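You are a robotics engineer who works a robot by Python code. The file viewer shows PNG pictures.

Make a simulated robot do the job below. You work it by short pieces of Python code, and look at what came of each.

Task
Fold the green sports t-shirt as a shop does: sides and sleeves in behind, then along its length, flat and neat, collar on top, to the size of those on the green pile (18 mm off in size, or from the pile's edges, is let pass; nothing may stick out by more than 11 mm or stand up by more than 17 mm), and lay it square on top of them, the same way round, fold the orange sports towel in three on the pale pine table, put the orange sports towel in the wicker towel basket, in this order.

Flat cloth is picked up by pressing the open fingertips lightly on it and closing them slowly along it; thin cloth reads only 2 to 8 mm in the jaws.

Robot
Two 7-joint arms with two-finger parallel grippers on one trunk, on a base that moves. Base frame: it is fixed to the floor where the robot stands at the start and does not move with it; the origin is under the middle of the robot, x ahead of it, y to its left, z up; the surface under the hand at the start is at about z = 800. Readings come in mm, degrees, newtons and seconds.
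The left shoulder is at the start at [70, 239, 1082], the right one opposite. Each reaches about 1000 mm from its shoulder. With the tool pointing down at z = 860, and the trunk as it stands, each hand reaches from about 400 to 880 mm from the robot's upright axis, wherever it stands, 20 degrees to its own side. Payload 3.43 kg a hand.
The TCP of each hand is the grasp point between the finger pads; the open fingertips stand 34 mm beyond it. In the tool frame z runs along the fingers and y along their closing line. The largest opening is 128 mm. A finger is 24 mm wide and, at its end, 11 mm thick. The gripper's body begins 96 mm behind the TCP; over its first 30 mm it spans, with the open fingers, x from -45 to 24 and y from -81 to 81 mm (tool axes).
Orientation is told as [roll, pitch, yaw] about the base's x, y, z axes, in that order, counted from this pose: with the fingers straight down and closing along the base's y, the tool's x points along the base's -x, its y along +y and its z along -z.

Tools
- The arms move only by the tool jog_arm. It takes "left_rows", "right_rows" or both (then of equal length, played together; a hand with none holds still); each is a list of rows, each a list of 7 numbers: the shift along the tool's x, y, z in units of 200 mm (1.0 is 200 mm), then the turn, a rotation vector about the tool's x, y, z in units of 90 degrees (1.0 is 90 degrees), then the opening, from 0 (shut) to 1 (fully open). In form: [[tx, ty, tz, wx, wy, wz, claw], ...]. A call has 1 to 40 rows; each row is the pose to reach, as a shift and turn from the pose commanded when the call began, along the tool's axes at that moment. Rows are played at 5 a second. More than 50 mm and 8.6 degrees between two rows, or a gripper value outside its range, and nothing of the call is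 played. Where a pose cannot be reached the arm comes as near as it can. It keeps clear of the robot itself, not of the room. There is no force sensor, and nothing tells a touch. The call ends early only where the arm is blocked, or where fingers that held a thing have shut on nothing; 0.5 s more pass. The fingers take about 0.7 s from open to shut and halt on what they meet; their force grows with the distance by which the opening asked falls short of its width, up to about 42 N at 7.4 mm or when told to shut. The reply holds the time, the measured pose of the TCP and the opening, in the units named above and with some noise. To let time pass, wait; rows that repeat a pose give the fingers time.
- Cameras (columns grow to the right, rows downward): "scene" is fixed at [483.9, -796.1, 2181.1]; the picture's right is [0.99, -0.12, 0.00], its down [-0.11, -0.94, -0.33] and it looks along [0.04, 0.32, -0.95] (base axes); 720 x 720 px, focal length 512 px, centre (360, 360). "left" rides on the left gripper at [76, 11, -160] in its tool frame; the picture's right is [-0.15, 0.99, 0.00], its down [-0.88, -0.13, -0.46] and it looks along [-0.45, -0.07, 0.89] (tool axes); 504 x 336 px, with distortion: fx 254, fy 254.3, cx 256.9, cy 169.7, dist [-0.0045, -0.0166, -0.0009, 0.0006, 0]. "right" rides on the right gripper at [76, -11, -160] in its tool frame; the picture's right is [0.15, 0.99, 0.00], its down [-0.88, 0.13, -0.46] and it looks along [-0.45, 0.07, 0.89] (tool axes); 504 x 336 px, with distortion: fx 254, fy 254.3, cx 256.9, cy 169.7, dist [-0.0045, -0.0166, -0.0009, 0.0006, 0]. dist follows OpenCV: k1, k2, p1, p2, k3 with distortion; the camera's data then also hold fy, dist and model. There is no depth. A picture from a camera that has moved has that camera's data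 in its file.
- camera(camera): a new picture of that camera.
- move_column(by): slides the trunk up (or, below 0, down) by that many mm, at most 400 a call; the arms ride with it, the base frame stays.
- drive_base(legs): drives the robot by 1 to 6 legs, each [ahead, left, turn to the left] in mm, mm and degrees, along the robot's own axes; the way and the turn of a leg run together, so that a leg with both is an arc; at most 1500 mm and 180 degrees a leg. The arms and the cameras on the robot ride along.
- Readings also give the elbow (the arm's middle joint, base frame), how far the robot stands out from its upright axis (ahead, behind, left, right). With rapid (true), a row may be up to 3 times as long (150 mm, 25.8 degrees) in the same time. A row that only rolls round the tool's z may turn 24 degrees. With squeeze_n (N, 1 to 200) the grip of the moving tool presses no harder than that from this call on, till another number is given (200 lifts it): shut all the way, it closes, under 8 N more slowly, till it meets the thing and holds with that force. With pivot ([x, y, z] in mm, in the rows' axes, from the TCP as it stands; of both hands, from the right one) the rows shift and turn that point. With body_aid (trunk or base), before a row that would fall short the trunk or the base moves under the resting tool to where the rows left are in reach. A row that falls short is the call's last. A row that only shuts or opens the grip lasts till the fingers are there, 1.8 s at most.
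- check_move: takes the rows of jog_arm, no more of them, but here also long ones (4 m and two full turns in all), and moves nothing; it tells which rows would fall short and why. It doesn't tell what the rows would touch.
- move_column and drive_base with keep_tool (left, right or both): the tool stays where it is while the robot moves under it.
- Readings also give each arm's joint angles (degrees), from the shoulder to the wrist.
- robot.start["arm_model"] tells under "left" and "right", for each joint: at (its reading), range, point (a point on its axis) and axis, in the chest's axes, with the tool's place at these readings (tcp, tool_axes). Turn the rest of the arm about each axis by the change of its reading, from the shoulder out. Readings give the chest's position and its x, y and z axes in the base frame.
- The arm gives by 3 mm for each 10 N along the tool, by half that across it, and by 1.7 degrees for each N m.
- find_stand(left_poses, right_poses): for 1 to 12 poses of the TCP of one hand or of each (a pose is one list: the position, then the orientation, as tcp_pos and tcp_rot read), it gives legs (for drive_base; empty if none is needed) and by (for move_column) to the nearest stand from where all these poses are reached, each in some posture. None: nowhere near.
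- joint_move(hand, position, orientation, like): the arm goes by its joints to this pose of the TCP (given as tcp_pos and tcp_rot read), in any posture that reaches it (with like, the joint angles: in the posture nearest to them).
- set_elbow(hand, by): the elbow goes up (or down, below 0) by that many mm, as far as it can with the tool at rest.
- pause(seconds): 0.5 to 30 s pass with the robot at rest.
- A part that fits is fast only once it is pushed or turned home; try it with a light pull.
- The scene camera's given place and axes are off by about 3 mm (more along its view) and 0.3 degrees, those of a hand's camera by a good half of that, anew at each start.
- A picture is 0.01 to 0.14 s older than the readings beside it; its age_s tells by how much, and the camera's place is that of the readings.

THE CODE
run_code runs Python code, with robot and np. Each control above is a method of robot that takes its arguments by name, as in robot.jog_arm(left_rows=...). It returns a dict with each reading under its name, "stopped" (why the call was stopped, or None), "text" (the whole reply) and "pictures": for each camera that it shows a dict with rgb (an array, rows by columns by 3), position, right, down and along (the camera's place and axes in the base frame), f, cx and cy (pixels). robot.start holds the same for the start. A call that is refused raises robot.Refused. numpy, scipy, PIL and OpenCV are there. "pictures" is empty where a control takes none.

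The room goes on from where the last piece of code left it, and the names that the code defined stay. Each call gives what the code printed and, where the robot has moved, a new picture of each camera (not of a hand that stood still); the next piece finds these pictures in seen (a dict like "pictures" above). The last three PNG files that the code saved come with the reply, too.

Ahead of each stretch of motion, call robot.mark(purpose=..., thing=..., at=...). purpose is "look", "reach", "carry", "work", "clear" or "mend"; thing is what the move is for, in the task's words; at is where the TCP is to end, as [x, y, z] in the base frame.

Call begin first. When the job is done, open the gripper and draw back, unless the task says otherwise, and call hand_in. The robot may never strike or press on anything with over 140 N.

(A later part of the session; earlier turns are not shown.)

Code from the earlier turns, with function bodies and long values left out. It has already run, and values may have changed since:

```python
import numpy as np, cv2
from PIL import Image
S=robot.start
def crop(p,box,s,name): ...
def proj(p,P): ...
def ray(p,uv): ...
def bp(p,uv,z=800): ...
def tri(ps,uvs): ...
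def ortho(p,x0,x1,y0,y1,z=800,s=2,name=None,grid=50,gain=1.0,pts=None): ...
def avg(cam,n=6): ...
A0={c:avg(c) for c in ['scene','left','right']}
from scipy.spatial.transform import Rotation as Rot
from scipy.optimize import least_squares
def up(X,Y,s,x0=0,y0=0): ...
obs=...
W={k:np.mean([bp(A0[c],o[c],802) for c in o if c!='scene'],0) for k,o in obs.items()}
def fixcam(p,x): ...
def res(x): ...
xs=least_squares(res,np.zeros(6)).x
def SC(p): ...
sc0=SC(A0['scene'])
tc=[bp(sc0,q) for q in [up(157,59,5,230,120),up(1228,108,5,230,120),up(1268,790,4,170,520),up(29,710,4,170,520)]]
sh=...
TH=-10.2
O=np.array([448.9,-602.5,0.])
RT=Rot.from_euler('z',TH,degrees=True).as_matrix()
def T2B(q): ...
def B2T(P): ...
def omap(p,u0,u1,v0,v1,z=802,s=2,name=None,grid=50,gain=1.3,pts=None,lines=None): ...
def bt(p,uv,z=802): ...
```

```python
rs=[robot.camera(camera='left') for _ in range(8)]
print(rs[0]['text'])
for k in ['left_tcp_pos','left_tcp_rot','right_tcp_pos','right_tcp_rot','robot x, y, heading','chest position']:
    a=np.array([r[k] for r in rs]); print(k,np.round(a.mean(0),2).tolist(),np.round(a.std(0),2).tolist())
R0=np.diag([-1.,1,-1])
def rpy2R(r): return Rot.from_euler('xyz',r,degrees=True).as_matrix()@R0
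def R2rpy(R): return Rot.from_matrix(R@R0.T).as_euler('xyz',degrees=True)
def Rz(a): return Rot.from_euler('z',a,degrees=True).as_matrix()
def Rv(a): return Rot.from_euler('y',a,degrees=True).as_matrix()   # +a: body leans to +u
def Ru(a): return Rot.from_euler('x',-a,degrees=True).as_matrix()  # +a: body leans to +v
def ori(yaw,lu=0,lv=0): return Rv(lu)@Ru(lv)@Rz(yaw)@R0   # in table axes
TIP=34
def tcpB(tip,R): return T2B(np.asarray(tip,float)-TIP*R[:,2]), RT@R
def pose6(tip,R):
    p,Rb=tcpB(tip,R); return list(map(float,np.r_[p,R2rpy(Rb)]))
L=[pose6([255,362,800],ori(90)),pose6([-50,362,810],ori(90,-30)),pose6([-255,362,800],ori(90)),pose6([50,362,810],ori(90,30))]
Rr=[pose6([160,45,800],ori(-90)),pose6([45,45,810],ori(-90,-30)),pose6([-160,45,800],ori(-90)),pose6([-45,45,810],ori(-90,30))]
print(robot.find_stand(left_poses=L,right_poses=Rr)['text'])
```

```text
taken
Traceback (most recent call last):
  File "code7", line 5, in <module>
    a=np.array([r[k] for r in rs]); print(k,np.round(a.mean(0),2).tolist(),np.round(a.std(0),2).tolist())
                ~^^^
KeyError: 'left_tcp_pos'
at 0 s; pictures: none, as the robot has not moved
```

```python
R0=np.diag([-1.,1,-1])
def rpy2R(r): return Rot.from_euler('xyz',r,degrees=True).as_matrix()@R0
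def R2rpy(R): return Rot.from_matrix(R@R0.T).as_euler('xyz',degrees=True)
def Rz(a): return Rot.from_euler('z',a,degrees=True).as_matrix()
def Rv(a): return Rot.from_euler('y',a,degrees=True).as_matrix()   # +a: body leans to +u
def Ru(a): return Rot.from_euler('x',-a,degrees=True).as_matrix()  # +a: body leans to +v
def ori(yaw,lu=0,lv=0): return Rv(lu)@Ru(lv)@Rz(yaw)@R0   # in table axes
TIP=34
def tcpB(tip,R): return T2B(np.asarray(tip,float)-TIP*R[:,2]), RT@R
def pose6(tip,R):
    p,Rb=tcpB(tip,R); return list(map(float,np.r_[p,R2rpy(Rb)]))
AM=S['arm_model']
def fk(h,q,full=False):
    m=AM[h]; R=np.eye(3); t=np.zeros(3); pts=[]; axs=[]
    for i in range(7):
        a=np.array(m['axis'][i]); a=a/np.linalg.norm(a); p=np.array(m['point'][i])
        pts.append(R@p+t); axs.append(R@a)
        Ri=Rot.from_rotvec(a*np.radians(q[i]-m['at'][i])).as_matrix()
        t=R@(p-Ri@p)+t; R=R@Ri
    P=R@np.array(m['tcp'])+t; Rt=R@np.array(m['tool_axes']).T
    return (P,Rt,np.array(pts),np.array(axs)) if full else (P,Rt)
def ik(h,P,R,q0,it=60,center=0.15):
    rg=np.array(AM[h]['range']); q=np.array(q0,float); mid=rg.mean(1); half=(rg[:,1]-rg[:,0])/2
    for k in range(it):
        p,Rt,pts,axs=fk(h,q,True)
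        e=np.r_[(P-p)/300,Rot.from_matrix(R@Rt.T).as_rotvec()]
        J=np.vstack([np.cross(axs,p-pts).T/300,axs.T])
        x=(q-mid)/half; w=1/(1+30*np.maximum(np.abs(x)-0.8,0)**2*25)
        Jw=J*w; Ji=(Jw.T)@np.linalg.inv(Jw@J.T+1e-4*np.eye(6))
        dq=Ji@e
        if k<it-12 and center: dq+=(np.eye(7)-Ji@J)@(-center*x**5)
        n=np.abs(dq).max(); dq*=min(1,0.25/max(n,1e-9))
        q=np.clip(q+np.degrees(dq),rg[:,0],rg[:,1])
    p,Rt,pts,axs=fk(h,q,True)
    return q,np.linalg.norm(P-p),np.degrees(np.linalg.norm(Rot.from_matrix(R@Rt.T).as_rotvec())),np.minimum(q-rg[:,0],rg[:,1]-q).min(),pts[3]
def trystand(h,poses,stand,q0,zc=1082,verbose=True):
    u,v,hd=stand; Rc=Rz(hd); c=np.array([u,v,zc])+Rc@[4,0,0]; q=q0; out=[]
    for tip,R in poses:
        P=np.asarray(tip,float)-TIP*R[:,2]
        q,e,ea,mg,el=ik(h,Rc.T@(P-c),Rc.T@R,q); out.append(q)
        if verbose: print(h,np.array(tip),'q',q.round(0),'err %.1f %.1f margin %.0f'%(e,ea,mg),'elbow',(Rc@el+c).round(0))
    return out
qL=S['left_joint angles']; qR=S['right_joint angles']
PL=[([245,362,800],ori(90)),([97,362,920],ori(90,-15)),([-50,362,810],ori(90,-30)),([-245,362,800],ori(90)),([-97,362,920],ori(90,15)),([50,362,810],ori(90,30))]
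PR=[([160,45,800],ori(-90)),([97,45,850],ori(-90,-15)),([45,45,810],ori(-90,-30)),([-160,45,800],ori(-90)),([-97,45,850],ori(-90,15)),([-45,45,810],ori(-90,30))]
print(robot.find_stand(left_poses=[pose6(*p) for p in PL],right_poses=[pose6(*p) for p in PR]))
for st in [(-560,200,0),(-590,160,0)]:
    print(st); trystand('left',PL,st,qL); trystand('right',PR,st,qR)
```

```text
{'stopped': None, 'text': 'legs: [[225.0, -150.0, 0.0], [0.0, 0.0, -15.0]]\nby: 300.0', 'legs': [[225.0, -150.0, 0.0], [0.0, 0.0, -15.0]], 'by': 300.0, 'pictures': {}}
(-560, 200, 0)
left [245 362 800] q [ 91.  12. -98.  42. -83.  86. -61.] err 0.0 0.0 margin 29 elbow [ -64.  498. 1089.]
left [ 97 362 920] q [107.  35. -99. 103. -90.  82. -22.] err 0.0 0.0 margin 33 elbow [-134.  659. 1185.]
left [-50 362 810] q [  95.   40. -104.  143. -126.   88.   16.] err 0.0 0.0 margin 1 elbow [-142.  692. 1103.]
left [-245  362  800] q [  96.   39. -100.  144.  -93.   83.   24.] err 59.0 9.1 margin 0 elbow [-137.  684. 1114.]
left [-97 362 920] q [ 110.   37. -101.  114.  -60.   89.  -17.] err 0.0 0.0 margin 26 elbow [-151.  676. 1202.]
left [ 50 362 810] q [  99.   19. -117.   66.  -52.   96.  -51.] err 0.0 0.0 margin 19 elbow [ -78.  554. 1134.]
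right [160  45 800] q [-66. 147.  55.  78. -66.  67. -44.] err 137.1 13.8 margin 0 elbow [-141. -249. 1219.]
right [ 97  45 850] q [-66. 147.  61. 105. -89.  64. -18.] err 20.9 2.3 margin 0 elbow [-141. -247. 1222.]
right [ 45  45 810] q [ -66.  147.   53.  127. -122.   62.   15.] err 10.3 1.2 margin 0 elbow [-141. -249. 1218.]
right [-160   45  800] q [-63. 147.  54. 139. -89.  60.   9.] err 0.0 0.0 margin 0 elbow [-148. -249. 1237.]
right [-97  45 850] q [-64. 147.  60. 115. -61.  72. -22.] err 0.3 0.1 margin 0 elbow [-146. -248. 1233.]
right [-45  45 810] q [-66. 147.  53.  92. -46.  80. -42.] err 73.3 9.8 margin 0 elbow [-141. -249. 1218.]
(-590, 160, 0)
left [245 362 800] q [ 89.   5. -94.  18. -86.  88. -77.] err 0.0 0.0 margin 16 elbow [ -90.  407. 1077.]
left [ 97 362 920] q [105.  37. -98.  98. -91.  83. -30.] err 0.0 0.0 margin 32 elbow [-172.  636. 1173.]
left [-50 362 810] q [  91.   48.  -99.  139. -126.   85.    4.] err 0.0 0.0 margin 5 elbow [-209.  697. 1083.]
left [-245  362  800] q [ 95.  48. -99. 144. -93.  85.  11.] err 35.8 5.7 margin 0 elbow [-211.  699. 1103.]
left [-97 362 920] q [ 111.   41. -103.  109.  -61.   92.  -25.] err 0.0 0.0 margin 23 elbow [-194.  656. 1199.]
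left [ 50 362 810] q [  99.   18. -121.   56.  -51.   98.  -60.] err 0.0 0.0 margin 17 elbow [-107.  508. 1133.]
right [160  45 800] q [-66. 147.  57.  72. -65.  68. -44.] err 196.8 19.0 margin 0 elbow [-171. -288. 1220.]
right [ 97  45 850] q [-66. 147.  63.  98. -88.  65. -19.] err 79.3 8.3 margin 0 elbow [-171. -287. 1223.]
right [ 45  45 810] q [ -66.  147.   56.  120. -119.   63.   13.] err 61.3 6.9 margin 0 elbow [-171. -288. 1220.]
right [-160   45  800] q [-66. 147.  61. 132. -87.  64.   7.] err 27.2 4.4 margin 0 elbow [-171. -287. 1222.]
right [-97  45 850] q [-66. 147.  64. 108. -60.  75. -21.] err 38.2 5.5 margin 0 elbow [-172. -287. 1224.]
right [-45  45 810] q [-66. 147.  55.  86. -45.  82. -42.] err 121.2 15.2 margin 0 elbow [-171. -289. 1220.]
at 0 s; pictures: scene
```

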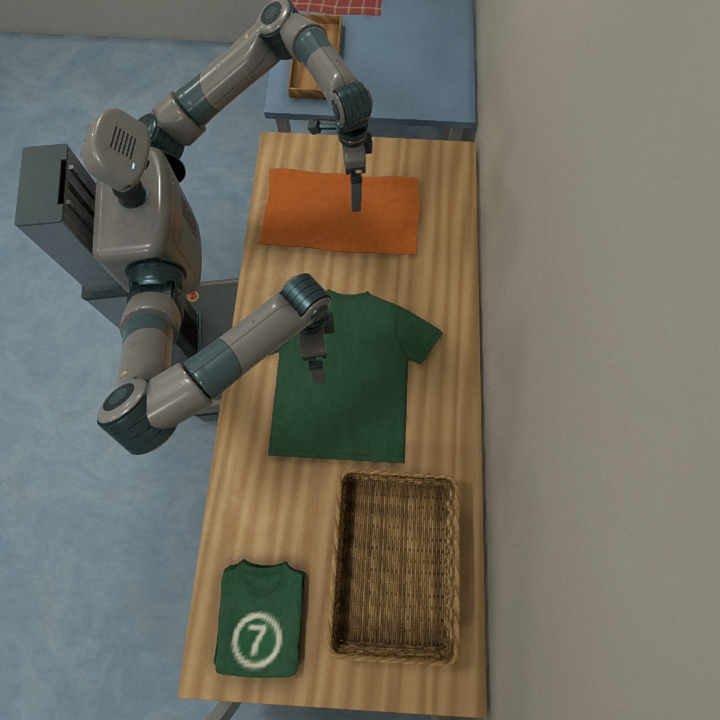

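```python
def mirror(tip,R,v0):
    M=np.diag([1,-1,1.]); t=np.array(tip,float); t[1]=2*v0-t[1]; return t,M@R@M
# seed for the right arm in the usual branch
qRs=[100,30,95,90,-80,90,-60]
for sd in [[100,30,95,90,-80,90,-60],[100,30,-95,90,-80,90,-60],[60,60,50,90,-80,90,-60]]:
    trystand('right',PR[1:2],(-580,200,0),sd)
for zc in [1082,1160,1230]:
  for st in [(-560,180,0),(-590,180,0)]:
    print(st,zc); trystand('left',PL,st,qL,zc); trystand('right',PR,st,qRs,zc)
```

```text
695. 1093.]
left [-245  362  800] q [  95.   43. -100.  144.  -94.   84.   20.] err 64.3 10.1 margin 0 elbow [-158.  692. 1108.]
left [-97 362 920] q [ 111.   40. -102.  114.  -61.   90.  -19.] err 0.0 0.0 margin 25 elbow [-161.  672. 1199.]
left [ 50 362 810] q [  99.   21. -118.   66.  -52.   96.  -52.] err 0.0 0.0 margin 19 elbow [ -83.  547. 1136.]
right [160  45 800] q [ 116.  -23.  147.   73.   48.   58. -111.] err 59.0 5.2 margin 0 elbow [-117.   93. 1234.]
right [ 97  45 850] q [ 134.  -23.  147.  109.   75.   39. -140.] err 157.8 17.0 margin 0 elbow [-181.   93. 1341.]
right [ 45  45 810] q [ 127.  -23.  147.  133.  134.   46. -172.] err 183.3 43.4 margin 0 elbow [-155.   93. 1306.]
right [-160   45  800] q [ 140.  -23.  147.  144.   94.   42. -165.] err 159.7 29.3 margin 0 elbow [-212.   93. 1374.]
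right [-97  45 850] q [ 138.  -23.  147.  119.   53.   59. -128.] err 130.1 20.5 margin 0 elbow [-201.   93. 1363.]
right [-45  45 810] q [ 121.  -23.  147.   92.   41.   76. -115.] err 92.6 11.4 margin 0 elbow [-131.   93. 1264.]
(-590, 180, 0) 1082
left [245 362 800] q [ 89.   2. -93.  15. -87.  89. -77.] err 0.0 0.0 margin 13 elbow [ -90.  405. 1076.]
left [ 97 362 920] q [105.  35. -98.  97. -91.  82. -28.] err 0.0 0.0 margin 33 elbow [-163.  641. 1176.]
left [-50 362 810] q [  92.   44. -101.  139. -126.   86.    8.] err 0.0 0.0 margin 5 elbow [-191.  697. 1091.]
left [-245  362  800] q [ 95.  44. -99. 144. -93.  84.  15.] err 32.3 5.1 margin 0 elbow [-190.  695. 1108.]
left [-97 362 920] q [ 110.   38. -103.  108.  -61.   91.  -23.] err 0.0 0.0 margin 24 elbow [-184.  661. 1201.]
left [ 50 362 810] q [  99.   16. -121.   56.  -50.   98.  -58.] err 0.0 0.0 margin 17 elbow [-103.  515. 1132.]
right [160  45 800] q [ 112.  -23.  147.   63.   45.   62. -106.] err 25.3 2.1 margin 0 elbow [-138.   93. 1210.]
right [ 97  45 850] q [ 131.  -23.  147.  102.   70.   40. -134.] err 144.1 14.5 margin 0 elbow [-199.   93. 1325.]
right [ 45  45 810] q [ 127.  -23.  147.  127.  130.   42. -172.] err 183.7 37.6 margin 0 elbow [-185.   93. 1305.]
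right [-160   45  800] q [ 139.  -23.  147.  140.   89.   41. -159.] err 160.6 28.3 margin 0 elbow [-236.   93. 1368.]
right [-97  45 850] q [ 135.  -23.  147.  113.   51.   61. -125.] err 126.8 18.3 margin 0 elbow [-220.   93. 1350.]
right [-45  45 810] q [ 118.  -23.  147.   84.   40.   80. -112.] err 76.6 8.8 margin 0 elbow [-152.   93. 1246.]
(-560, 180, 0) 1160
left [245 362 800] q [ 85.  13. -96.  40. -88.  82. -63.] err 0.0 0.0 margin 33 elbow [ -67.  484. 1118.]
left [ 97 362 920] q [ 98.  38. -98. 105. -99.  80. -21.] err 0.0 0.0 margin 35 elbow [-134.  658. 1205.]
left [-50 362 810] q [  81.   44. -104.  140. -140.   88.   11.] err 0.0 0.0 margin 4 elbow [-164.  695. 1100.]
left [-245  362  800] q [  81.   43. -103.  144. -110.   87.   20.] err 48.4 7.5 margin 0 elbow [-161.  691. 1100.]
left [-97 362 920] q [ 101.   41. -101.  116.  -70.   87.  -17.] err 0.0 0.0 margin 28 elbow [-149.  675. 1220.]
left [ 50 362 810] q [  90.   21. -111.   63.  -61.   95.  -52.] err 0.0 0.0 margin 20 elbow [ -79.  546. 1147.]
right [160  45 800] q [ 108.  -23.  147.   71.   51.   53. -111.] err 55.0 4.6 margin 0 elbow [-100.   93. 1262.]
right [ 97  45 850] q [ 125.  -23.  147.  109.   87.   34. -149.] err 168.1 17.0 margin 0 elbow [-146.   93. 1370.]
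right [ 45  45 810] q [ 113.  -23.  147.  131.  148.   50. -172.] err 198.7 50.9 margin 0 elbow [-110.   93. 1293.]
right [-160   45  800] q [ 125.  -23.  147.  144.  113.   43. -172.] err 172.1 35.8 margin 0 elbow [-145.   93. 1368.]
right [-97  45 850] q [ 128.  -23.  147.  119.   60.   51. -133.] err 143.0 20.6 margin 0 elbow [-159.   93. 1389.]
right [-45  45 810] q [ 112.  -23.  147.   90.   44.   70. -114.] err 92.8 10.5 margin 0 elbow [-108.   93. 1287.]
(-590, 180, 0) 1160
left [245 362 800] q [ 83.  -1. -92.   8. -90.  83. -81.] err 2.9 0.4 margin 6 elbow [ -95.  381. 1110.]
left [ 97 362 920] q [  93.  -23.  -91.    2.  -91.   91. -172.] err 263.9 107.7 margin 0 elbow [-139.  223. 1179.]
left [-50 362 810] q [ 105.  -23.  -91.    2.  -91.   95. -172.] err 451.4 108.6 margin 0 elbow [-152.  224. 1261.]
left [-245  362  800] q [  74.  -23.  -82.    2.  -82.   91. -172.] err 441.9 107.6 margin 0 elbow [-152.  224. 1058.]
left [-97 362 920] q [  60.  -23. -100.    2. -104.   92. -172.] err 391.6 111.1 margin 0 elbow [-191.  224.  967.]
left [ 50 362 810] q [  70.  -23. -111.    2.  -84.  115. -126.] err 192.7 60.1 margin 0 elbow [-164.  225. 1018.]
right [160  45 800] q [ 105.  -23.  147.   61.   47.   57. -106.] err 18.6 1.5 margin 0 elbow [-125.   93. 1238.]
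right [ 97  45 850] q [ 123.  -23.  147.  101.   80.   35. -141.] err 152.1 14.5 margin 0 elbow [-168.   93. 1355.]
right [ 45  45 810] q [ 114.  -23.  147.  125.  143.   46. -172.] err 189.5 45.0 margin 0 elbow [-142.   93. 1298.]
right [-160   45  800] q [ 126.  -23.  147.  139.  106.   38. -172.] err 184.3 28.6 margin 0 elbow [-181.   93. 1377.]
right [-97  45 850] q [ 126.  -23.  147.  113.   57.   54. -129.] err 137.6 18.4 margin 0 elbow [-181.   93. 1378.]
right [-45  45 810] q [ 109.  -23.  147.   82.   43.   74. -111.] err 74.2 7.9 margin 0 elbow [-133.   93. 1270.]
(-560, 180, 0) 1230
left [245 362 800] q [ 79.   9. -94.  32. -91.  77. -67.] err 0.0 0.0 margin 30 elbow [ -70.  459. 1144.]
left [ 97 362 920] q [  90.   38.  -98.  105. -106.   77.  -20.] err 0.0 0.0 margin 38 elbow [-131.  658. 1225.]
left [-50 362 810] q [  77.   42. -113.  135. -150.   82.   15.] err 0.0 0.0 margin 9 elbow [-162.  685. 1142.]
left [-245  362  800] q [  68.   44. -104.  144. -123.   88.   15.] err 14.3 2.2 margin 0 elbow [-185.  694. 1100.]
left [-97 362 920] q [  92.   41. -101.  116.  -78.   85.  -17.] err 0.0 0.0 margin 28 elbow [-143.  675. 1235.]
left [ 50 362 810] q [  81.   20. -106.   58.  -68.   94.  -54.] err 0.0 0.0 margin 21 elbow [ -82.  535. 1160.]
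right [160  45 800] q [ 101.  -23.  147.   67.   52.   49. -111.] err 41.1 3.3 margin 0 elbow [ -90.   93. 1279.]
right [ 97  45 850] q [ 117.  -23.  147.  106.   97.   31. -157.] err 171.6 16.2 margin 0 elbow [-119.   93. 1387.]
right [ 45  45 810] q [  99.  -23.  145.  131.  163.   53. -172.] err 251.3 58.6 margin 0 elbow [ -89.   92. 1270.]
right [-160   45  800] q [ 111.  -23.  147.  139.  124.   46. -172.] err 176.6 41.0 margin 0 elbow [-105.   93. 1348.]
right [-97  45 850] q [ 119.  -23.  147.  117.   67.   46. -136.] err 152.9 19.8 margin 0 elbow [-126.   93. 1403.]
right [-45  45 810] q [ 104.  -23.  147.   85.   46.   66. -114.] err 86.5 9.0 margin 0 elbow [ -94.   93. 1300.]
(-590, 180, 0) 1230
left [245 362 800] q [ 78.  -3. -95.   2. -86.  78. -84.] err 17.1 0.3 margin 0 elbow [-104.  363. 1139.]
left [ 97 362 920] q [  88.  -23.  -89.    2.  -88.   90. -172.] err 275.2 107.7 margin 0 elbow [-138.  223. 1218.]
left [-50 362 810] q [ 102.  -23.  -90.    2.  -91.   93. -172.] err 478.1 108.6 margin 0 elbow [-147.  223. 1312.]
left [-245  362  800] q [  76.  -23.  -82.    2.  -83.   92. -172.] err 441.5 107.7 margin 0 elbow [-149.  224. 1141.]
left [-97 362 920] q [  62.  -23.  -95.    2.  -98.   91. -172.] err 345.0 109.1 margin 0 elbow [-184.  223. 1049.]
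left [ 50 362 810] q [  72.  -23.  -96.    2.  -93.  108. -119.] err 192.2 53.5 margin 0 elbow [-158.  223. 1110.]
right [160  45 800] q [  97.  -23.  146.   57.   49.   53. -105.] err 6.4 0.6 margin 0 elbow [-118.   92. 1254.]
right [ 97  45 850] q [ 114.  -23.  147.   99.   88.   31. -148.] err 152.8 13.7 margin 0 elbow [-144.   93. 1373.]
right [ 45  45 810] q [  99.  -23.  143.  125.  157.   50. -172.] err 250.9 52.8 margin 0 elbow [-119.   91. 1273.]
right [-160   45  800] q [ 113.  -23.  147.  135.  118.   41. -172.] err 184.3 34.2 margin 0 elbow [-140.   93. 1363.]
right [-97  45 850] q [ 118.  -23.  147.  110.   62.   48. -131.] err 144.8 17.6 margin 0 elbow [-152.   93. 1394.]
right [-45  45 810] q [ 101.  -23.  147.   77.   44.   70. -110.] err 64.4 6.4 margin 0 elbow [-121.   93. 1284.]
at 0 s; pictures: none, as the robot has not moved
```

```python
qS=[100,30,-95,90,-80,90,-30]
def best(h,tip,R,stand,zc):
    u,v,hd=stand; Rc=Rz(hd); c=np.array([u,v,zc])+Rc@[4,0,0]
    P=np.asarray(tip,float)-TIP*R[:,2]
    return ik(h,Rc.T@(P-c),Rc.T@R,qS)
for zc in [1082,1200,1280]:
  for st in [(-540,180,0),(-570,180,0),(-620,180,0)]:
    print(st,zc,'L',[ '%.0f/%.0f'%(r[1],r[3]) for r in [best('left',*p,st,zc) for p in PL]],'R',[ '%.0f/%.0f'%(r[1],r[3]) for r in [best('right',*p,st,zc) for p in PR]])
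trystand('right',PR,(-560,180,0),qS,1200);
```

```text
(-540, 180, 0) 1082 L ['0/29', '0/32', '20/0', '86/0', '0/25', '0/20'] R ['0/32', '0/35', '0/15', '0/3', '0/26', '0/24']
(-570, 180, 0) 1082 L ['0/28', '0/33', '0/2', '54/0', '0/25', '0/19'] R ['0/31', '0/36', '0/20', '0/8', '0/29', '0/22']
(-620, 180, 0) 1082 L ['28/2', '0/33', '0/10', '0/0', '0/23', '0/13'] R ['0/30', '0/37', '0/29', '0/16', '0/28', '0/21']
(-540, 180, 0) 1200 L ['0/36', '0/35', '0/3', '51/0', '0/24', '0/22'] R ['0/37', '0/38', '0/20', '0/7', '0/27', '0/27']
(-570, 180, 0) 1200 L ['0/26', '0/37', '0/8', '21/0', '0/29', '0/21'] R ['0/37', '0/40', '0/25', '0/12', '0/33', '0/26']
(-620, 180, 0) 1200 L ['39/2', '0/39', '0/16', '0/4', '0/28', '0/17'] R ['0/35', '0/42', '0/29', '0/20', '0/32', '0/23']
(-540, 180, 0) 1280 L ['0/35', '0/36', '0/6', '0/0', '0/26', '0/24'] R ['0/42', '0/42', '0/17', '0/14', '0/31', '0/29']
(-570, 180, 0) 1280 L ['10/2', '0/41', '0/9', '0/4', '0/32', '0/22'] R ['0/40', '0/44', '0/19', '0/18', '0/35', '0/28']
(-620, 180, 0) 1280 L ['57/2', '0/42', '0/14', '0/11', '0/31', '26/0'] R ['0/31', '0/46', '0/23', '0/26', '0/34', '0/25']
right [160  45 800] q [ 82.  21. -98.  69. -93.  78. -41.] err 0.0 0.0 margin 37 elbow [ -82. -180. 1143.]
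right [ 97  45 850] q [  86.   32.  -99.  102. -110.   76.  -16.] err 0.0 0.0 margin 39 elbow [-110. -258. 1172.]
right [ 45  45 810] q [  82.   35. -107.  121. -138.   77.    7.] err 0.0 0.0 margin 23 elbow [-125. -277. 1141.]
right [-160   45  800] q [  79.   37. -103.  134. -110.   83.   10.] err 0.0 0.0 margin 10 elbow [-135. -288. 1125.]
right [-97  45 850] q [  87.   34. -101.  113.  -82.   82.  -13.] err 0.0 0.0 margin 31 elbow [-119. -274. 1177.]
right [-45  45 810] q [  83.   26. -104.   85.  -69.   89.  -34.] err 0.0 0.0 margin 26 elbow [ -95. -219. 1147.]
at 0 s; pictures: none, as the robot has not moved
```

```python
for zc in [1082,1200]:
  for st in [(-540,300,0),(-560,300,0),(-560,260,0),(-650,260,0)]:
    print(st,zc,'L',[ '%.0f/%.0f'%(r[1],r[3]) for r in [best('left',*p,st,zc) for p in PL]],'R',[ '%.0f/%.0f'%(r[1],r[3]) for r in [best('right',*p,st,zc) for p in PR]])
for z in [860,880,900]:
    omap(sc0,-40,200,-160,20,z=z,s=2.5,name='s%d.png'%z,grid=20); omap(A0['right'],-40,200,-160,20,z=z,s=2.5,name='r%d.png'%z,grid=20)
Image.fromarray(np.vstack([np.hstack([np.array(Image.open('%s%d.png'%(c,z))) for c in 'sr']) for z in [860,880,900]])).save('a.png')
crop(sc0,(0,90,300,470),3.5,'b.png')
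```

```text
(-540, 300, 0) 1082 L ['0/28', '0/34', '0/5', '27/0', '0/30', '0/20'] R ['0/31', '0/34', '0/12', '0/0', '0/24', '0/21']
(-560, 300, 0) 1082 L ['0/22', '0/34', '0/8', '9/0', '0/29', '0/19'] R ['0/31', '0/35', '0/16', '0/3', '0/24', '0/21']
(-560, 260, 0) 1082 L ['0/28', '0/34', '0/4', '33/0', '0/28', '0/19'] R ['0/31', '0/35', '0/16', '0/3', '0/26', '0/21']
(-650, 260, 0) 1082 L ['64/2', '0/34', '0/19', '0/9', '0/25', '11/0'] R ['0/28', '0/37', '0/33', '0/19', '0/25', '0/19']
(-540, 300, 0) 1200 L ['0/25', '0/37', '0/10', '0/1', '0/30', '0/22'] R ['0/37', '0/35', '0/18', '0/4', '0/25', '0/25']
(-560, 300, 0) 1200 L ['0/12', '0/37', '0/13', '0/3', '0/33', '0/21'] R ['0/37', '0/39', '0/21', '0/8', '0/29', '0/24']
(-560, 260, 0) 1200 L ['0/25', '0/37', '0/10', '1/0', '0/31', '0/21'] R ['0/37', '0/40', '0/21', '0/8', '0/29', '0/25']
(-650, 260, 0) 1200 L ['76/2', '0/39', '0/24', '0/13', '0/29', '25/2'] R ['0/32', '0/43', '0/30', '0/23', '0/29', '0/21']
at 0 s; pictures: r900.png, a.png, b.png
```

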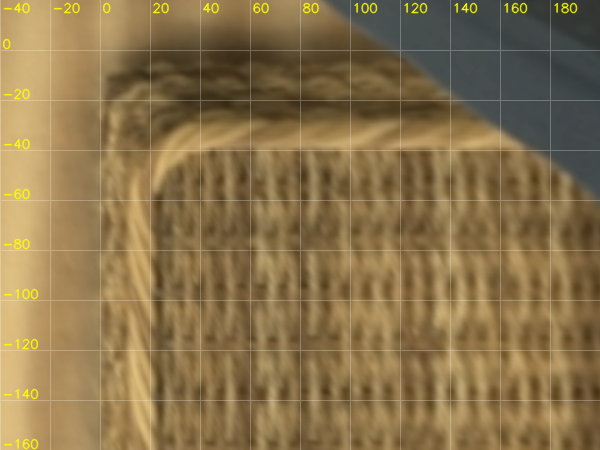

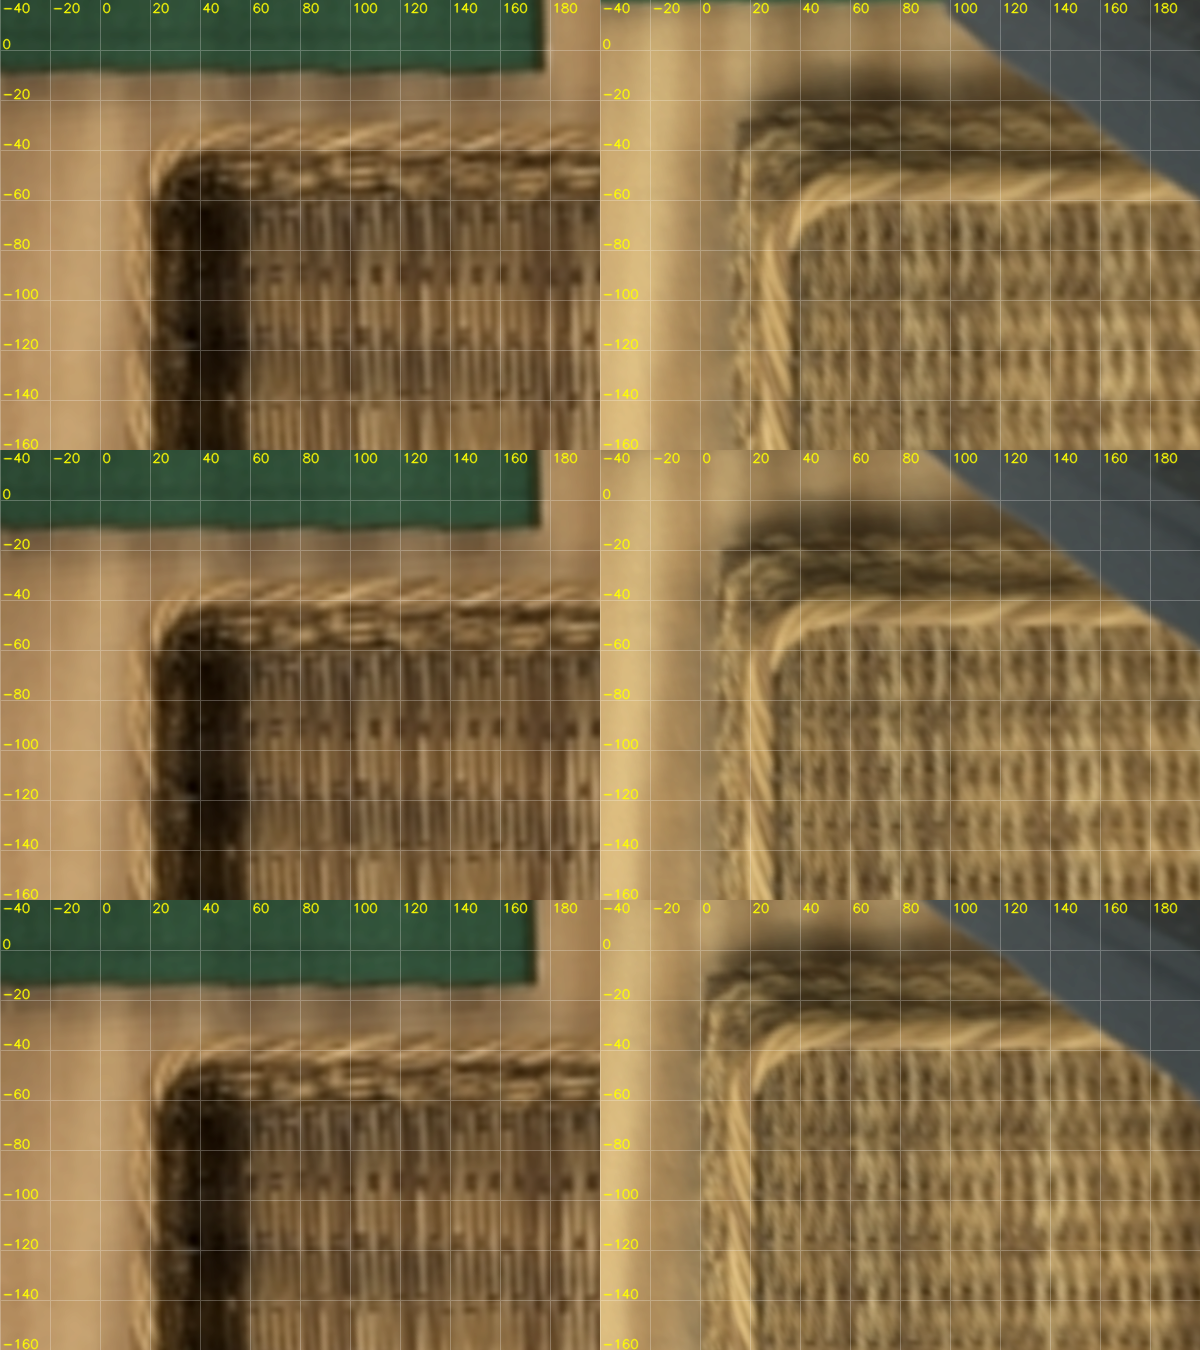

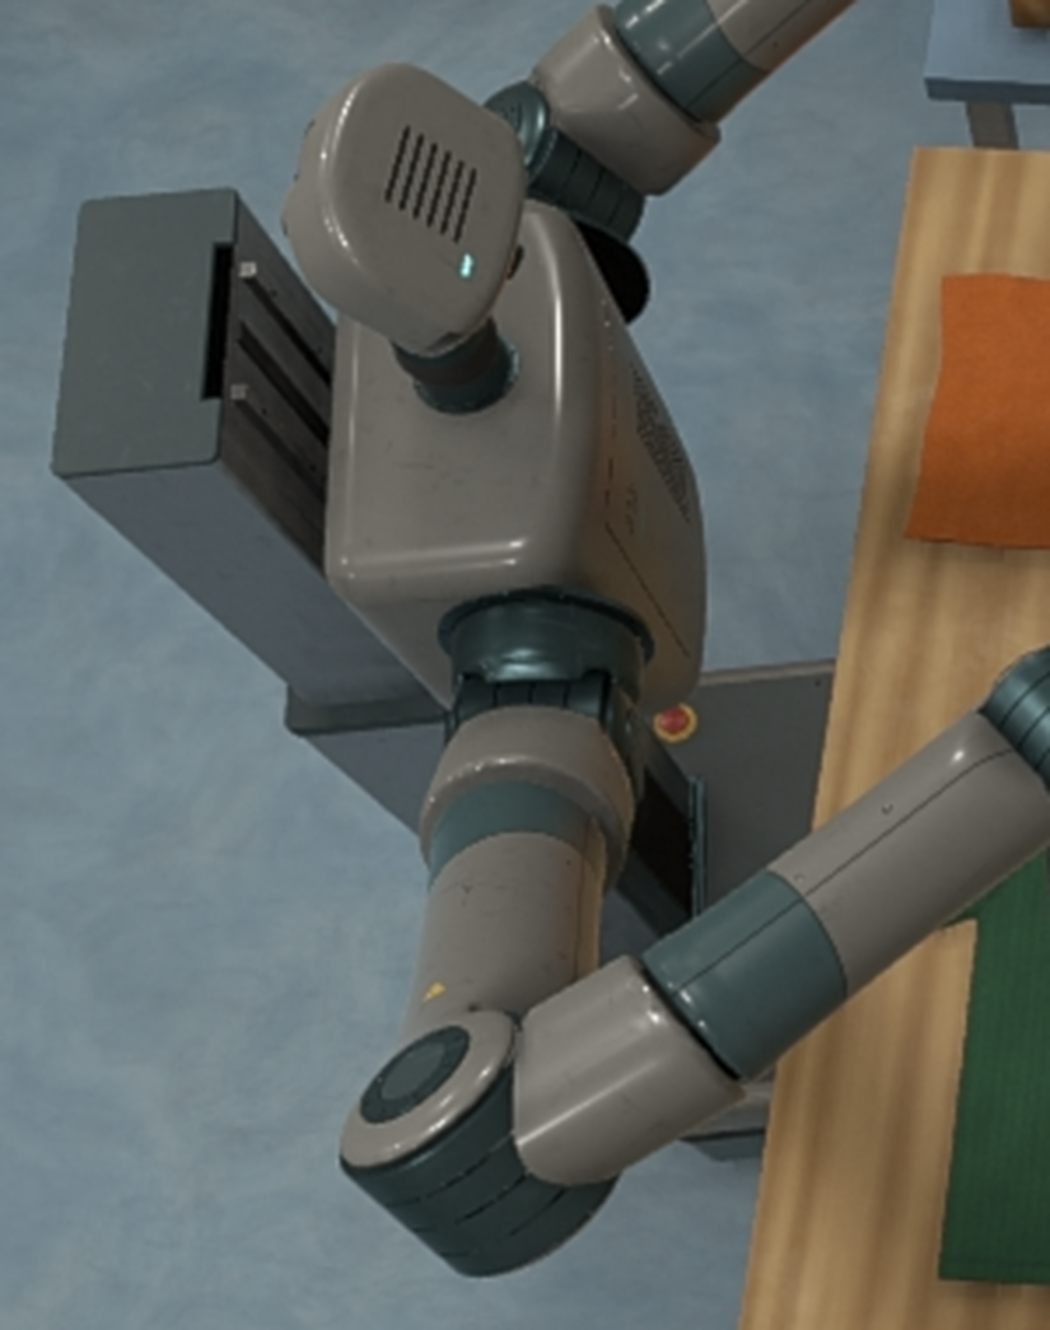

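```python
from scipy.spatial.transform import Slerp
CMD={}; LAST={}
def sync(r,hs=('left','right')):
    for h in hs: CMD[h]=[np.array(r[h+'_tcp_pos'],float),rpy2R(r[h+'_tcp_rot']),CMD[h][2] if h in CMD else 128.]
def tipT(P,R): return B2T(P+TIP*R[:,2])
def cur(h): P,R,g=CMD[h]; return (tipT(P,R),RT.T@R,g)
def rep(r):
    LAST.update(r)
    if r['stopped']: print('STOPPED:',r['stopped']); print(r['text'])
    x,y,hd=r['robot x, y, heading']; print('t',r['t'],'base',B2T([x,y,0])[:2],round(hd-TH,1),'chest z',r['chest position'][2])
    for h in ['left','right']:
        P=np.array(r[h+'_tcp_pos']); R=rpy2R(r[h+'_tcp_rot'])
        print(' ',h,'tip',tipT(P,R),'cmd',cur(h)[0],'rpy',R2rpy(RT.T@R),'gap',r[h+'_finger_gap'],'q',np.round(r[h+'_joint angles']))
def mkrows(h,st):
    P0_,R0_,_=CMD[h]; rows=[]
    for tip,R,g in st:
        P,Rb=tcpB(tip,R)
        rows.append(list(map(float,np.r_[R0_.T@(P-P0_)/200,Rot.from_matrix(R0_.T@Rb).as_rotvec()/(np.pi/2),np.clip(g/128,0,1)])))
    return rows
def args(L,R):
    a={}
    if L: a['left_rows']=mkrows('left',L)
    if R: a['right_rows']=mkrows('right',R)
    return a
def play(L=None,R=None,**kw):
    r=robot.jog_arm(**args(L,R),**kw)
    for h,st in (('left',L),('right',R)):
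        if st: P,Rb=tcpB(st[-1][0],st[-1][1]); CMD[h]=[P,Rb,st[-1][2]]
    if r['stopped']: sync(r)
    rep(r); return r
def check(L=None,R=None): print(robot.check_move(**args(L,R))['text'])
def lerp(a,b,s):
    R=a[1]@Rot.from_rotvec(s*Rot.from_matrix(a[1].T@b[1]).as_rotvec()).as_matrix()
    return (np.asarray(a[0],float)*(1-s)+np.asarray(b[0],float)*s,R,a[2]*(1-s)+b[2]*s)
def ease(s): return 0.5*s+0.5*(3*s*s-2*s**3)
def seg(a,b,n,e=True): return [lerp(a,b,ease((i+1)/n) if e else (i+1)/n) for i in range(n)]
def mark(p,thing,tip): robot.mark(purpose=p,thing=thing,at=[float(x) for x in T2B(np.array(tip,float)+[0,0,TIP])])
def legto(u,v,hd,r):
    x,y,h0=r['robot x, y, heading']; tg=T2B([u,v,0]); dh=hd+TH-h0
    d=Rz(-(h0+dh/2))@(tg-[x,y,0]); k=1/np.sinc(np.radians(dh)/2/np.pi)
    return [float(d[0]*k),float(d[1]*k),float(dh)]
SH='green sports t-shirt'
mark('reach',SH,[245,360,860])
r=robot.move_column(by=110); sync(r); rep(r)
r=robot.drive_base(legs=[legto(-548,270,0,r)]); sync(r); rep(r); print(r['text'])
```

```text
t 1.9 base [-551.8  515.4] 10.2 chest z 1192.0
  left tip [   5.   660.9 1176.5] cmd [   5.   660.9 1176.5] rpy [-0.   0.2 10.3] gap 128.1 q [ 118.   20.  -91.   90.  -64.   98. -108.]
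  right tip [ -46.5  195.2 1208.3] cmd [ -46.5  195.2 1208.3] rpy [ 0.1  0.2 10.3] gap 128.1 q [  -9.  127.   29.  111.  -50.   90. -146.]
t 4.6 base [-540.8  264. ] -0.1 chest z 1192.0
  left tip [  25.7  312.  1177.2] cmd [  25.7  312.  1177.2] rpy [-0.1  0.2 -0.1] gap 128.1 q [ 118.   20.  -91.   90.  -64.   98. -108.]
  right tip [-109.  -136.5 1209.6] cmd [-109.  -136.5 1209.6] rpy [ 0.   0.1 -0.1] gap 128.1 q [  -9.  127.   29.  111.  -50.   90. -146.]
t: 4.6
left_tcp_pos: [529.6, -299.9, 1211.2]
left_tcp_rot: [-0.1, 0.2, -10.3]
left_finger_gap: 128.1
left_joint angles: [117.8, 19.9, -90.7, 90.0, -63.6, 98.4, -107.9]
left_elbow: [453.0, 26.0, 1385.0]
right_tcp_pos: [317.5, -717.5, 1243.6]
right_tcp_rot: [0.0, 0.1, -10.3]
right_finger_gap: 128.1
right_joint angles: [-9.2, 127.4, 29.3, 111.3, -49.7, 90.5, -145.6]
right_elbow: [-4.0, -830.0, 1457.0]
trunk travel left (down, up): [-672.0, 268.0]
robot x, y, heading: [-36.6, -246.9, -10.3]
stands out: [620.0, 300.0, 420.0, 660.0]
chest position: [-36.4, -245.5, 1192.0]
chest axes: [[0.9835, -0.1808, -0.0035], [0.1808, 0.9835, 0.0006], [0.0033, -0.0012, 1.0]]
at 5 s; pictures: scene, right, left
```

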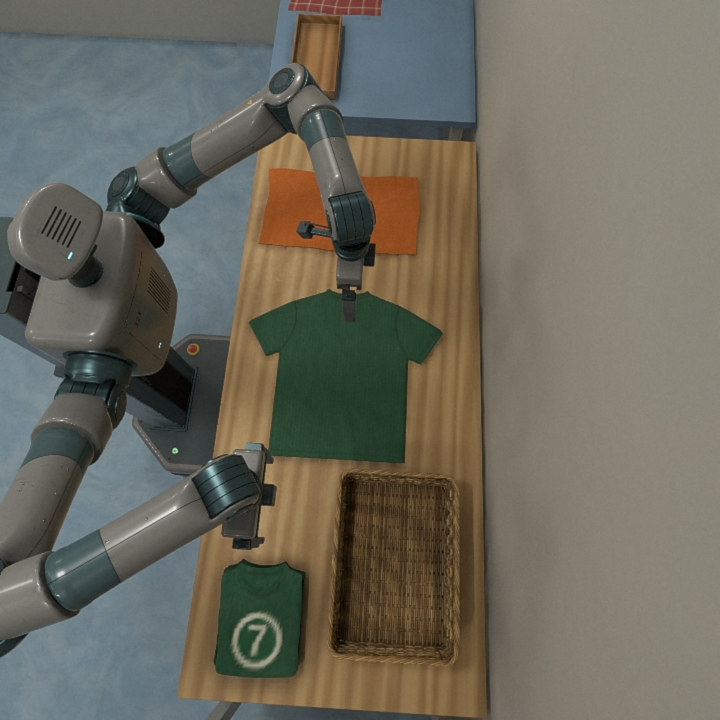

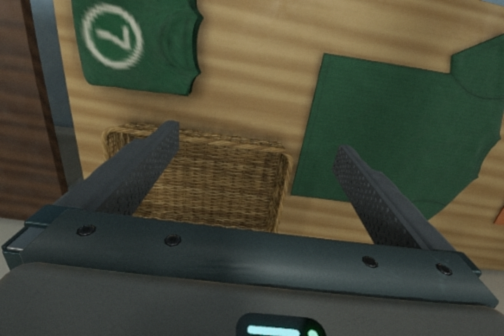

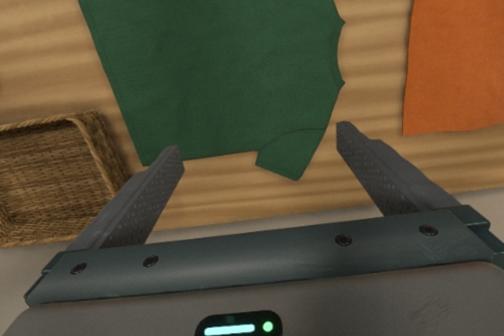

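```python
A1={c:avg(c) for c in ['scene','left','right']}; sc1=SC(A1['scene'])
omap(sc1,-320,320,-40,540,s=1.1,name='s.png');omap(A1['left'],-320,320,-40,540,s=1.1,name='l.png');omap(A1['right'],-320,320,-40,540,s=1.1,name='r.png')
def op(n): return np.array(Image.open(n))
Image.fromarray(np.vstack([np.hstack([op('s.png'),op('l.png')]),np.hstack([op('r.png'),op('r.png')*0])])).save('a.png')
ims=[]
for z in [820,840]:
    omap(sc1,-280,-40,-540,-230,z=z,s=2,name='s.png',grid=20,gain=1.6); omap(A1['right'],-280,-40,-540,-230,z=z,s=2,name='r.png',grid=20,gain=1.6)
    ims.append(np.hstack([op('s.png'),op('r.png')]))
Image.fromarray(np.vstack(ims)).save('b.png')
crop(A1['right'],(60,0,230,110),7,'c.png')
```

```text
at 5 s; pictures: r.png, b.png, c.png
```

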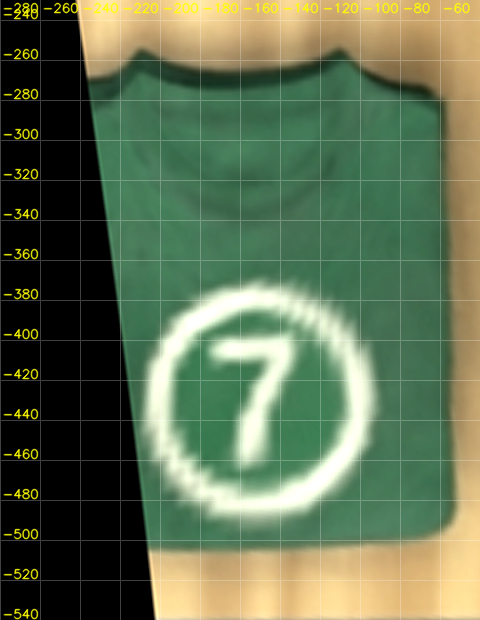

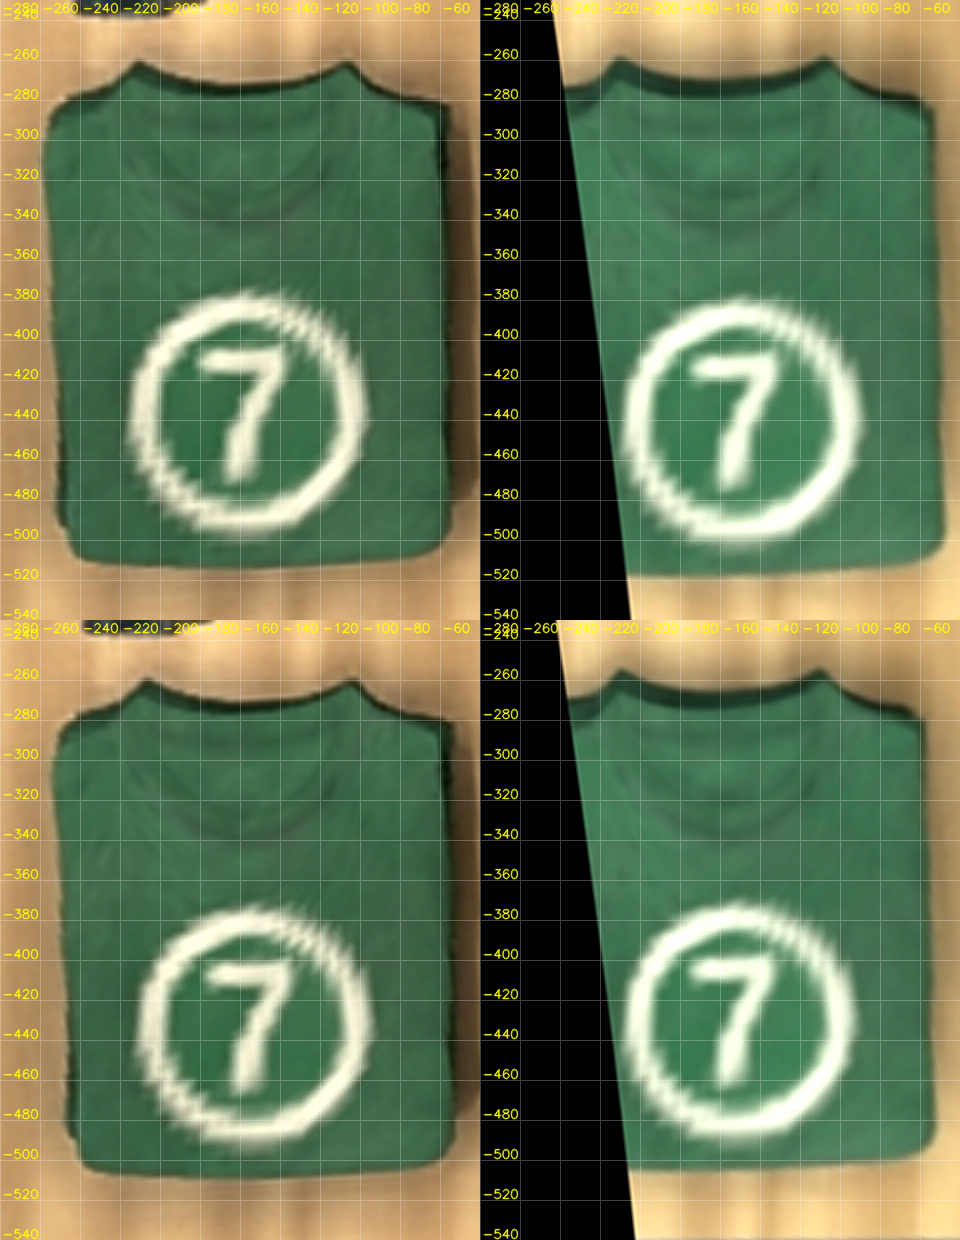

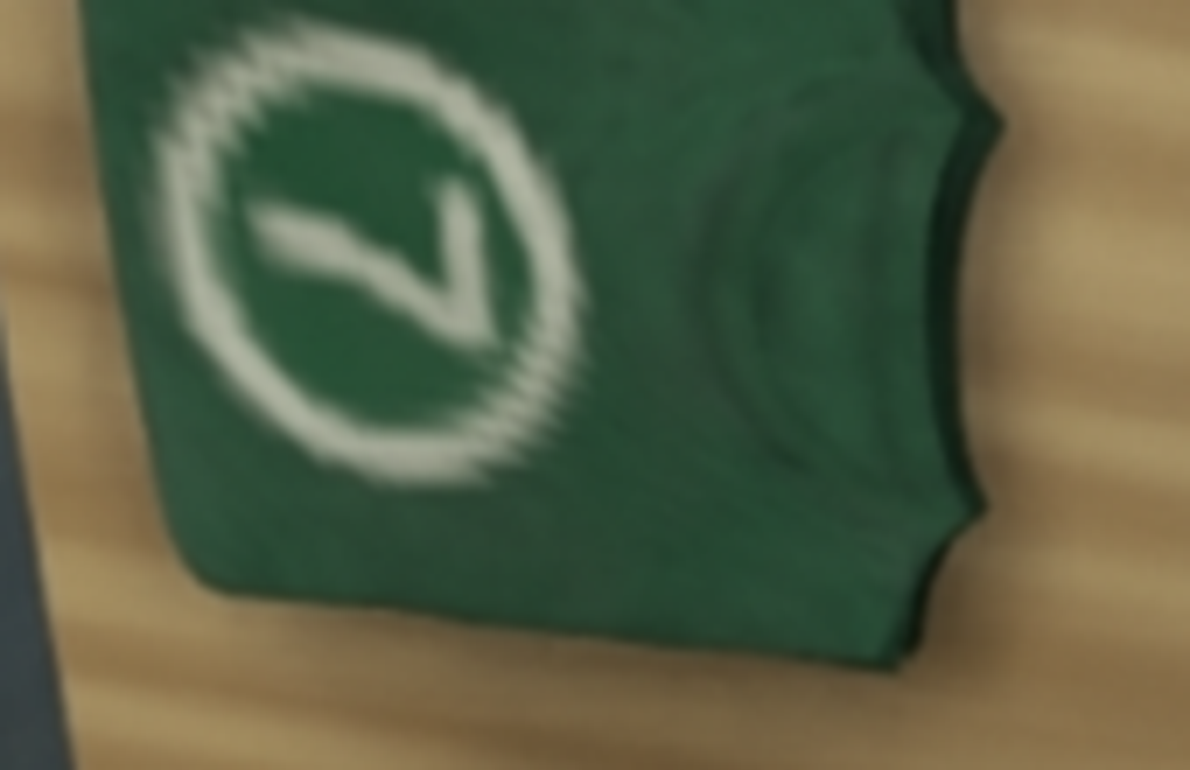

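View /workdir/runs/start0/a.png

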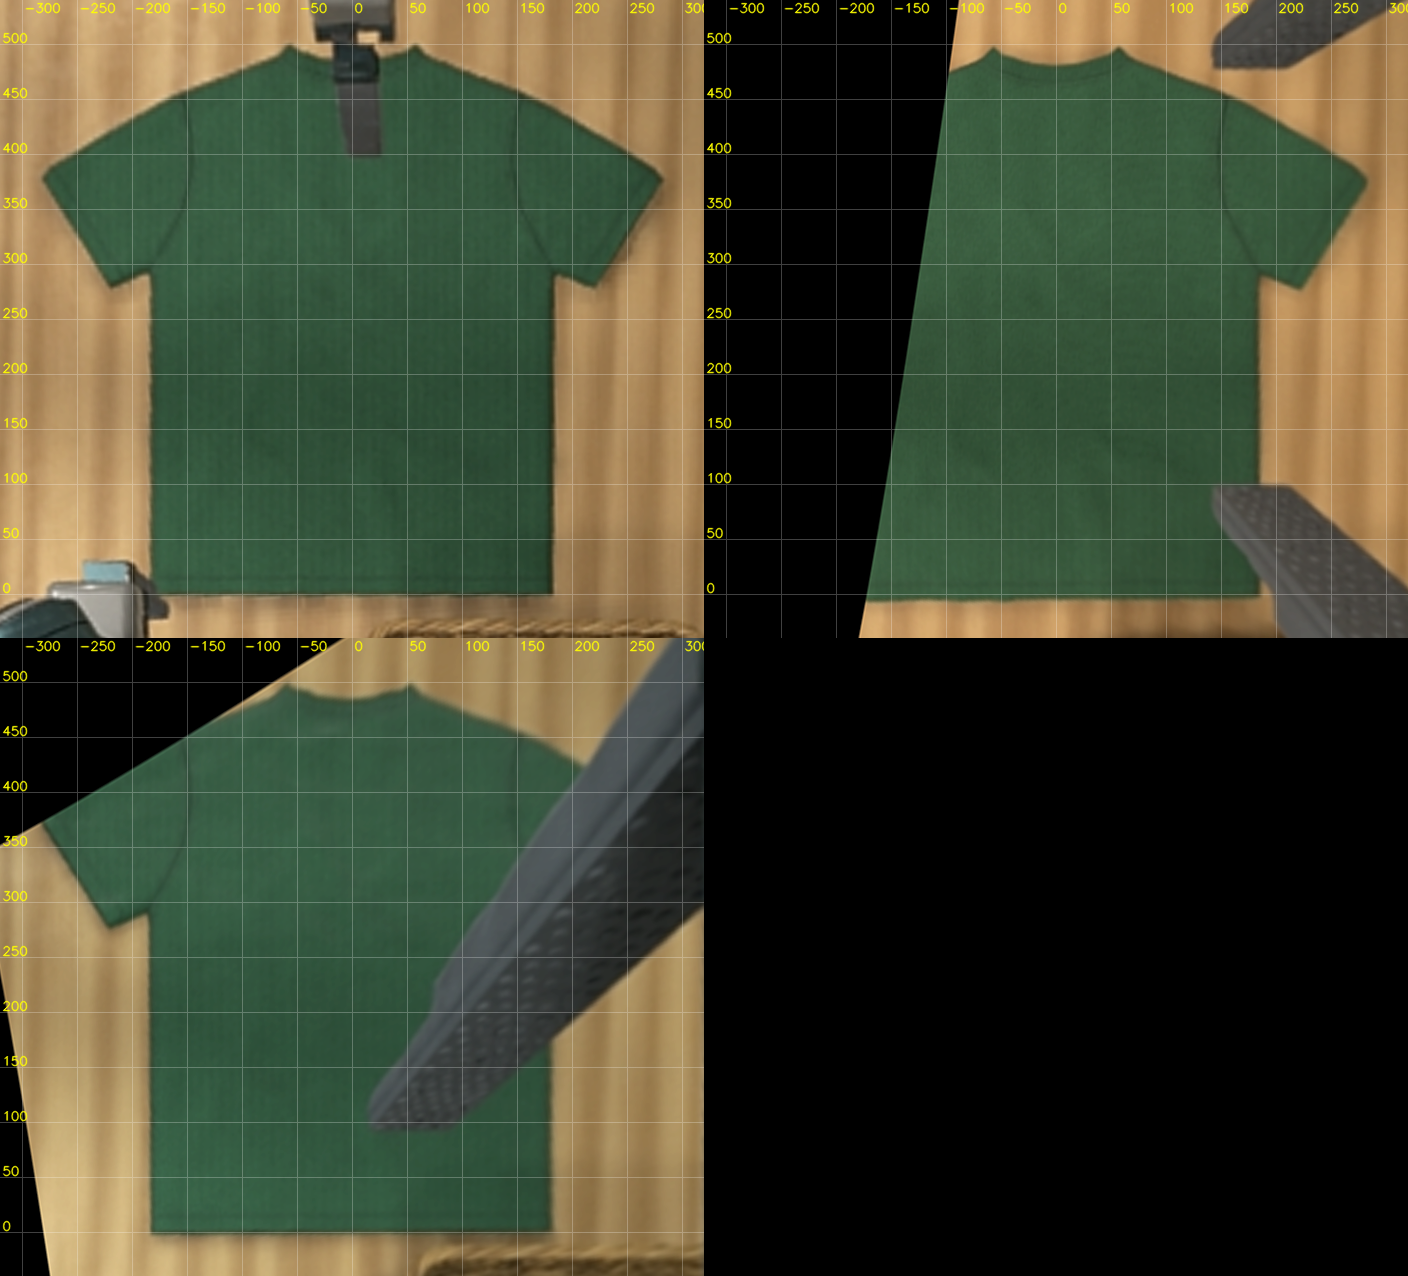

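```python
st=(-541,264,0)
q=best('right',[165,45,960],ori(-90),st,1192)[0]; print(q)
p6=pose6([160,45,960],ori(-90))
mark('reach',SH,[160,45,835])
r=robot.joint_move(hand='right',position=p6[:3],orientation=p6[3:],like=[float(x) for x in q])
CMD['right'][:2]=[np.array(p6[:3]),rpy2R(p6[3:])]; rep(r)
if not r['stopped']:
    L=seg(cur('left'),([254,371,835],ori(90),34),14); Rr=seg(cur('right'),([160,45,835],ori(-90),34),14)
    check(L,Rr)
    mark('reach',SH,[254,371,835]); r=play(L,Rr)
```

```text
[  98.9   31.8 -100.4   78.3  -81.2   86.2  -44.5]
t 10.9 base [-540.8  264. ] -0.1 chest z 1189.9
  left tip [  25.8  311.8 1177.3] cmd [  25.7  312.  1177.2] rpy [-0.1  0.2 -0.1] gap 128.1 q [ 118.   20.  -91.   90.  -63.   98. -108.]
  right tip [160.   45.  960.3] cmd [160.  45. 960.] rpy [ -0.2  -0.1 -90.1] gap 128.1 q [ 99.  32. -98.  79. -82.  88. -44.]
every row is in reach
t 15.2 base [-540.8  264. ] -0.1 chest z 1191.9
  left tip [253.  371.5 835.9] cmd [254. 371. 835.] rpy [ 0.   0.  89.8] gap 34.1 q [  89.    8. -108.   42.  -77.   77.  -56.]
  right tip [159.5  45.2 835. ] cmd [160.  45. 835.] rpy [ -0.1   0.1 -90.1] gap 34.1 q [  89.   32. -101.   79.  -89.   78.  -43.]
at 15 s; pictures: scene, right, left
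```

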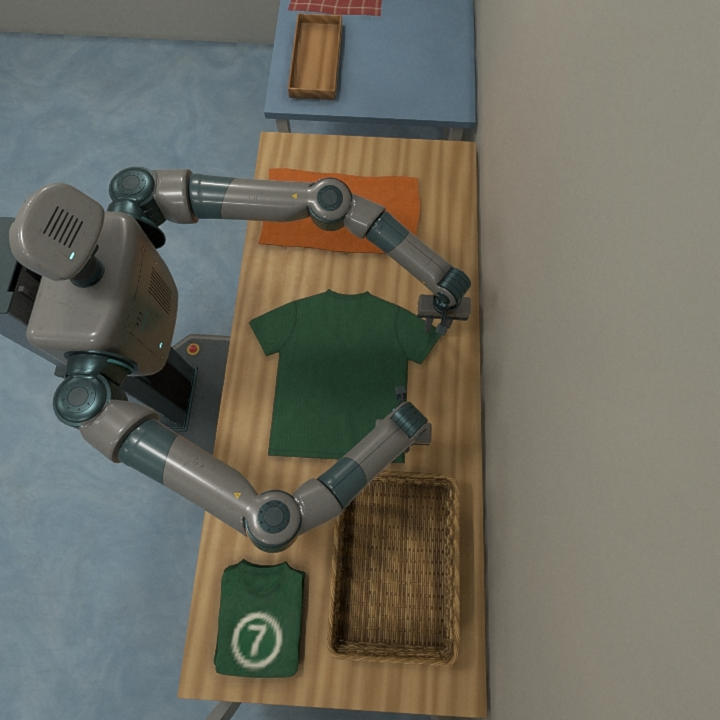

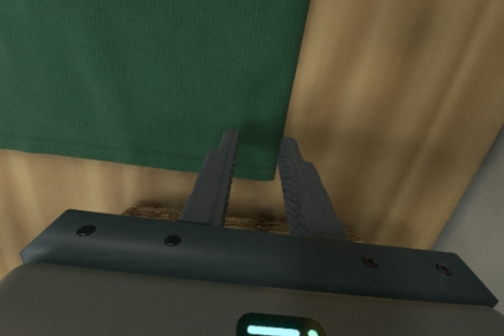

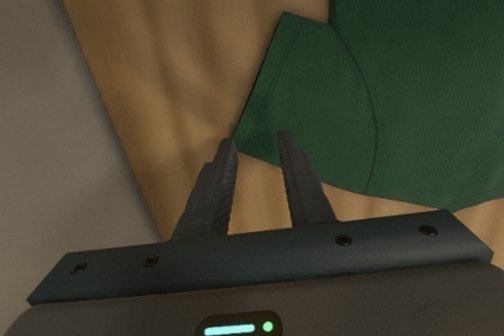

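```python
A2={c:avg(c,4) for c in ['left','right']}
def gcrop(p,box,s,name,g=1.7):
    q=dict(p); q['rgb']=np.clip(p['rgb'].astype(float)*g,0,255).astype(np.uint8); crop(q,box,s,name)
omap(A2['left'],120,320,250,470,s=3,name='l.png',grid=20,gain=1.9); omap(A2['right'],60,260,-40,180,s=3,name='r.png',grid=20,gain=1.9)
Image.fromarray(np.hstack([op('l.png'),op('r.png')])).save('a.png')
gcrop(A2['left'],(200,0,380,180),5,'b.png'); gcrop(A2['right'],(180,80,340,220),5,'c.png')
```

```text
at 15 s; pictures: a.png, b.png, c.png
```

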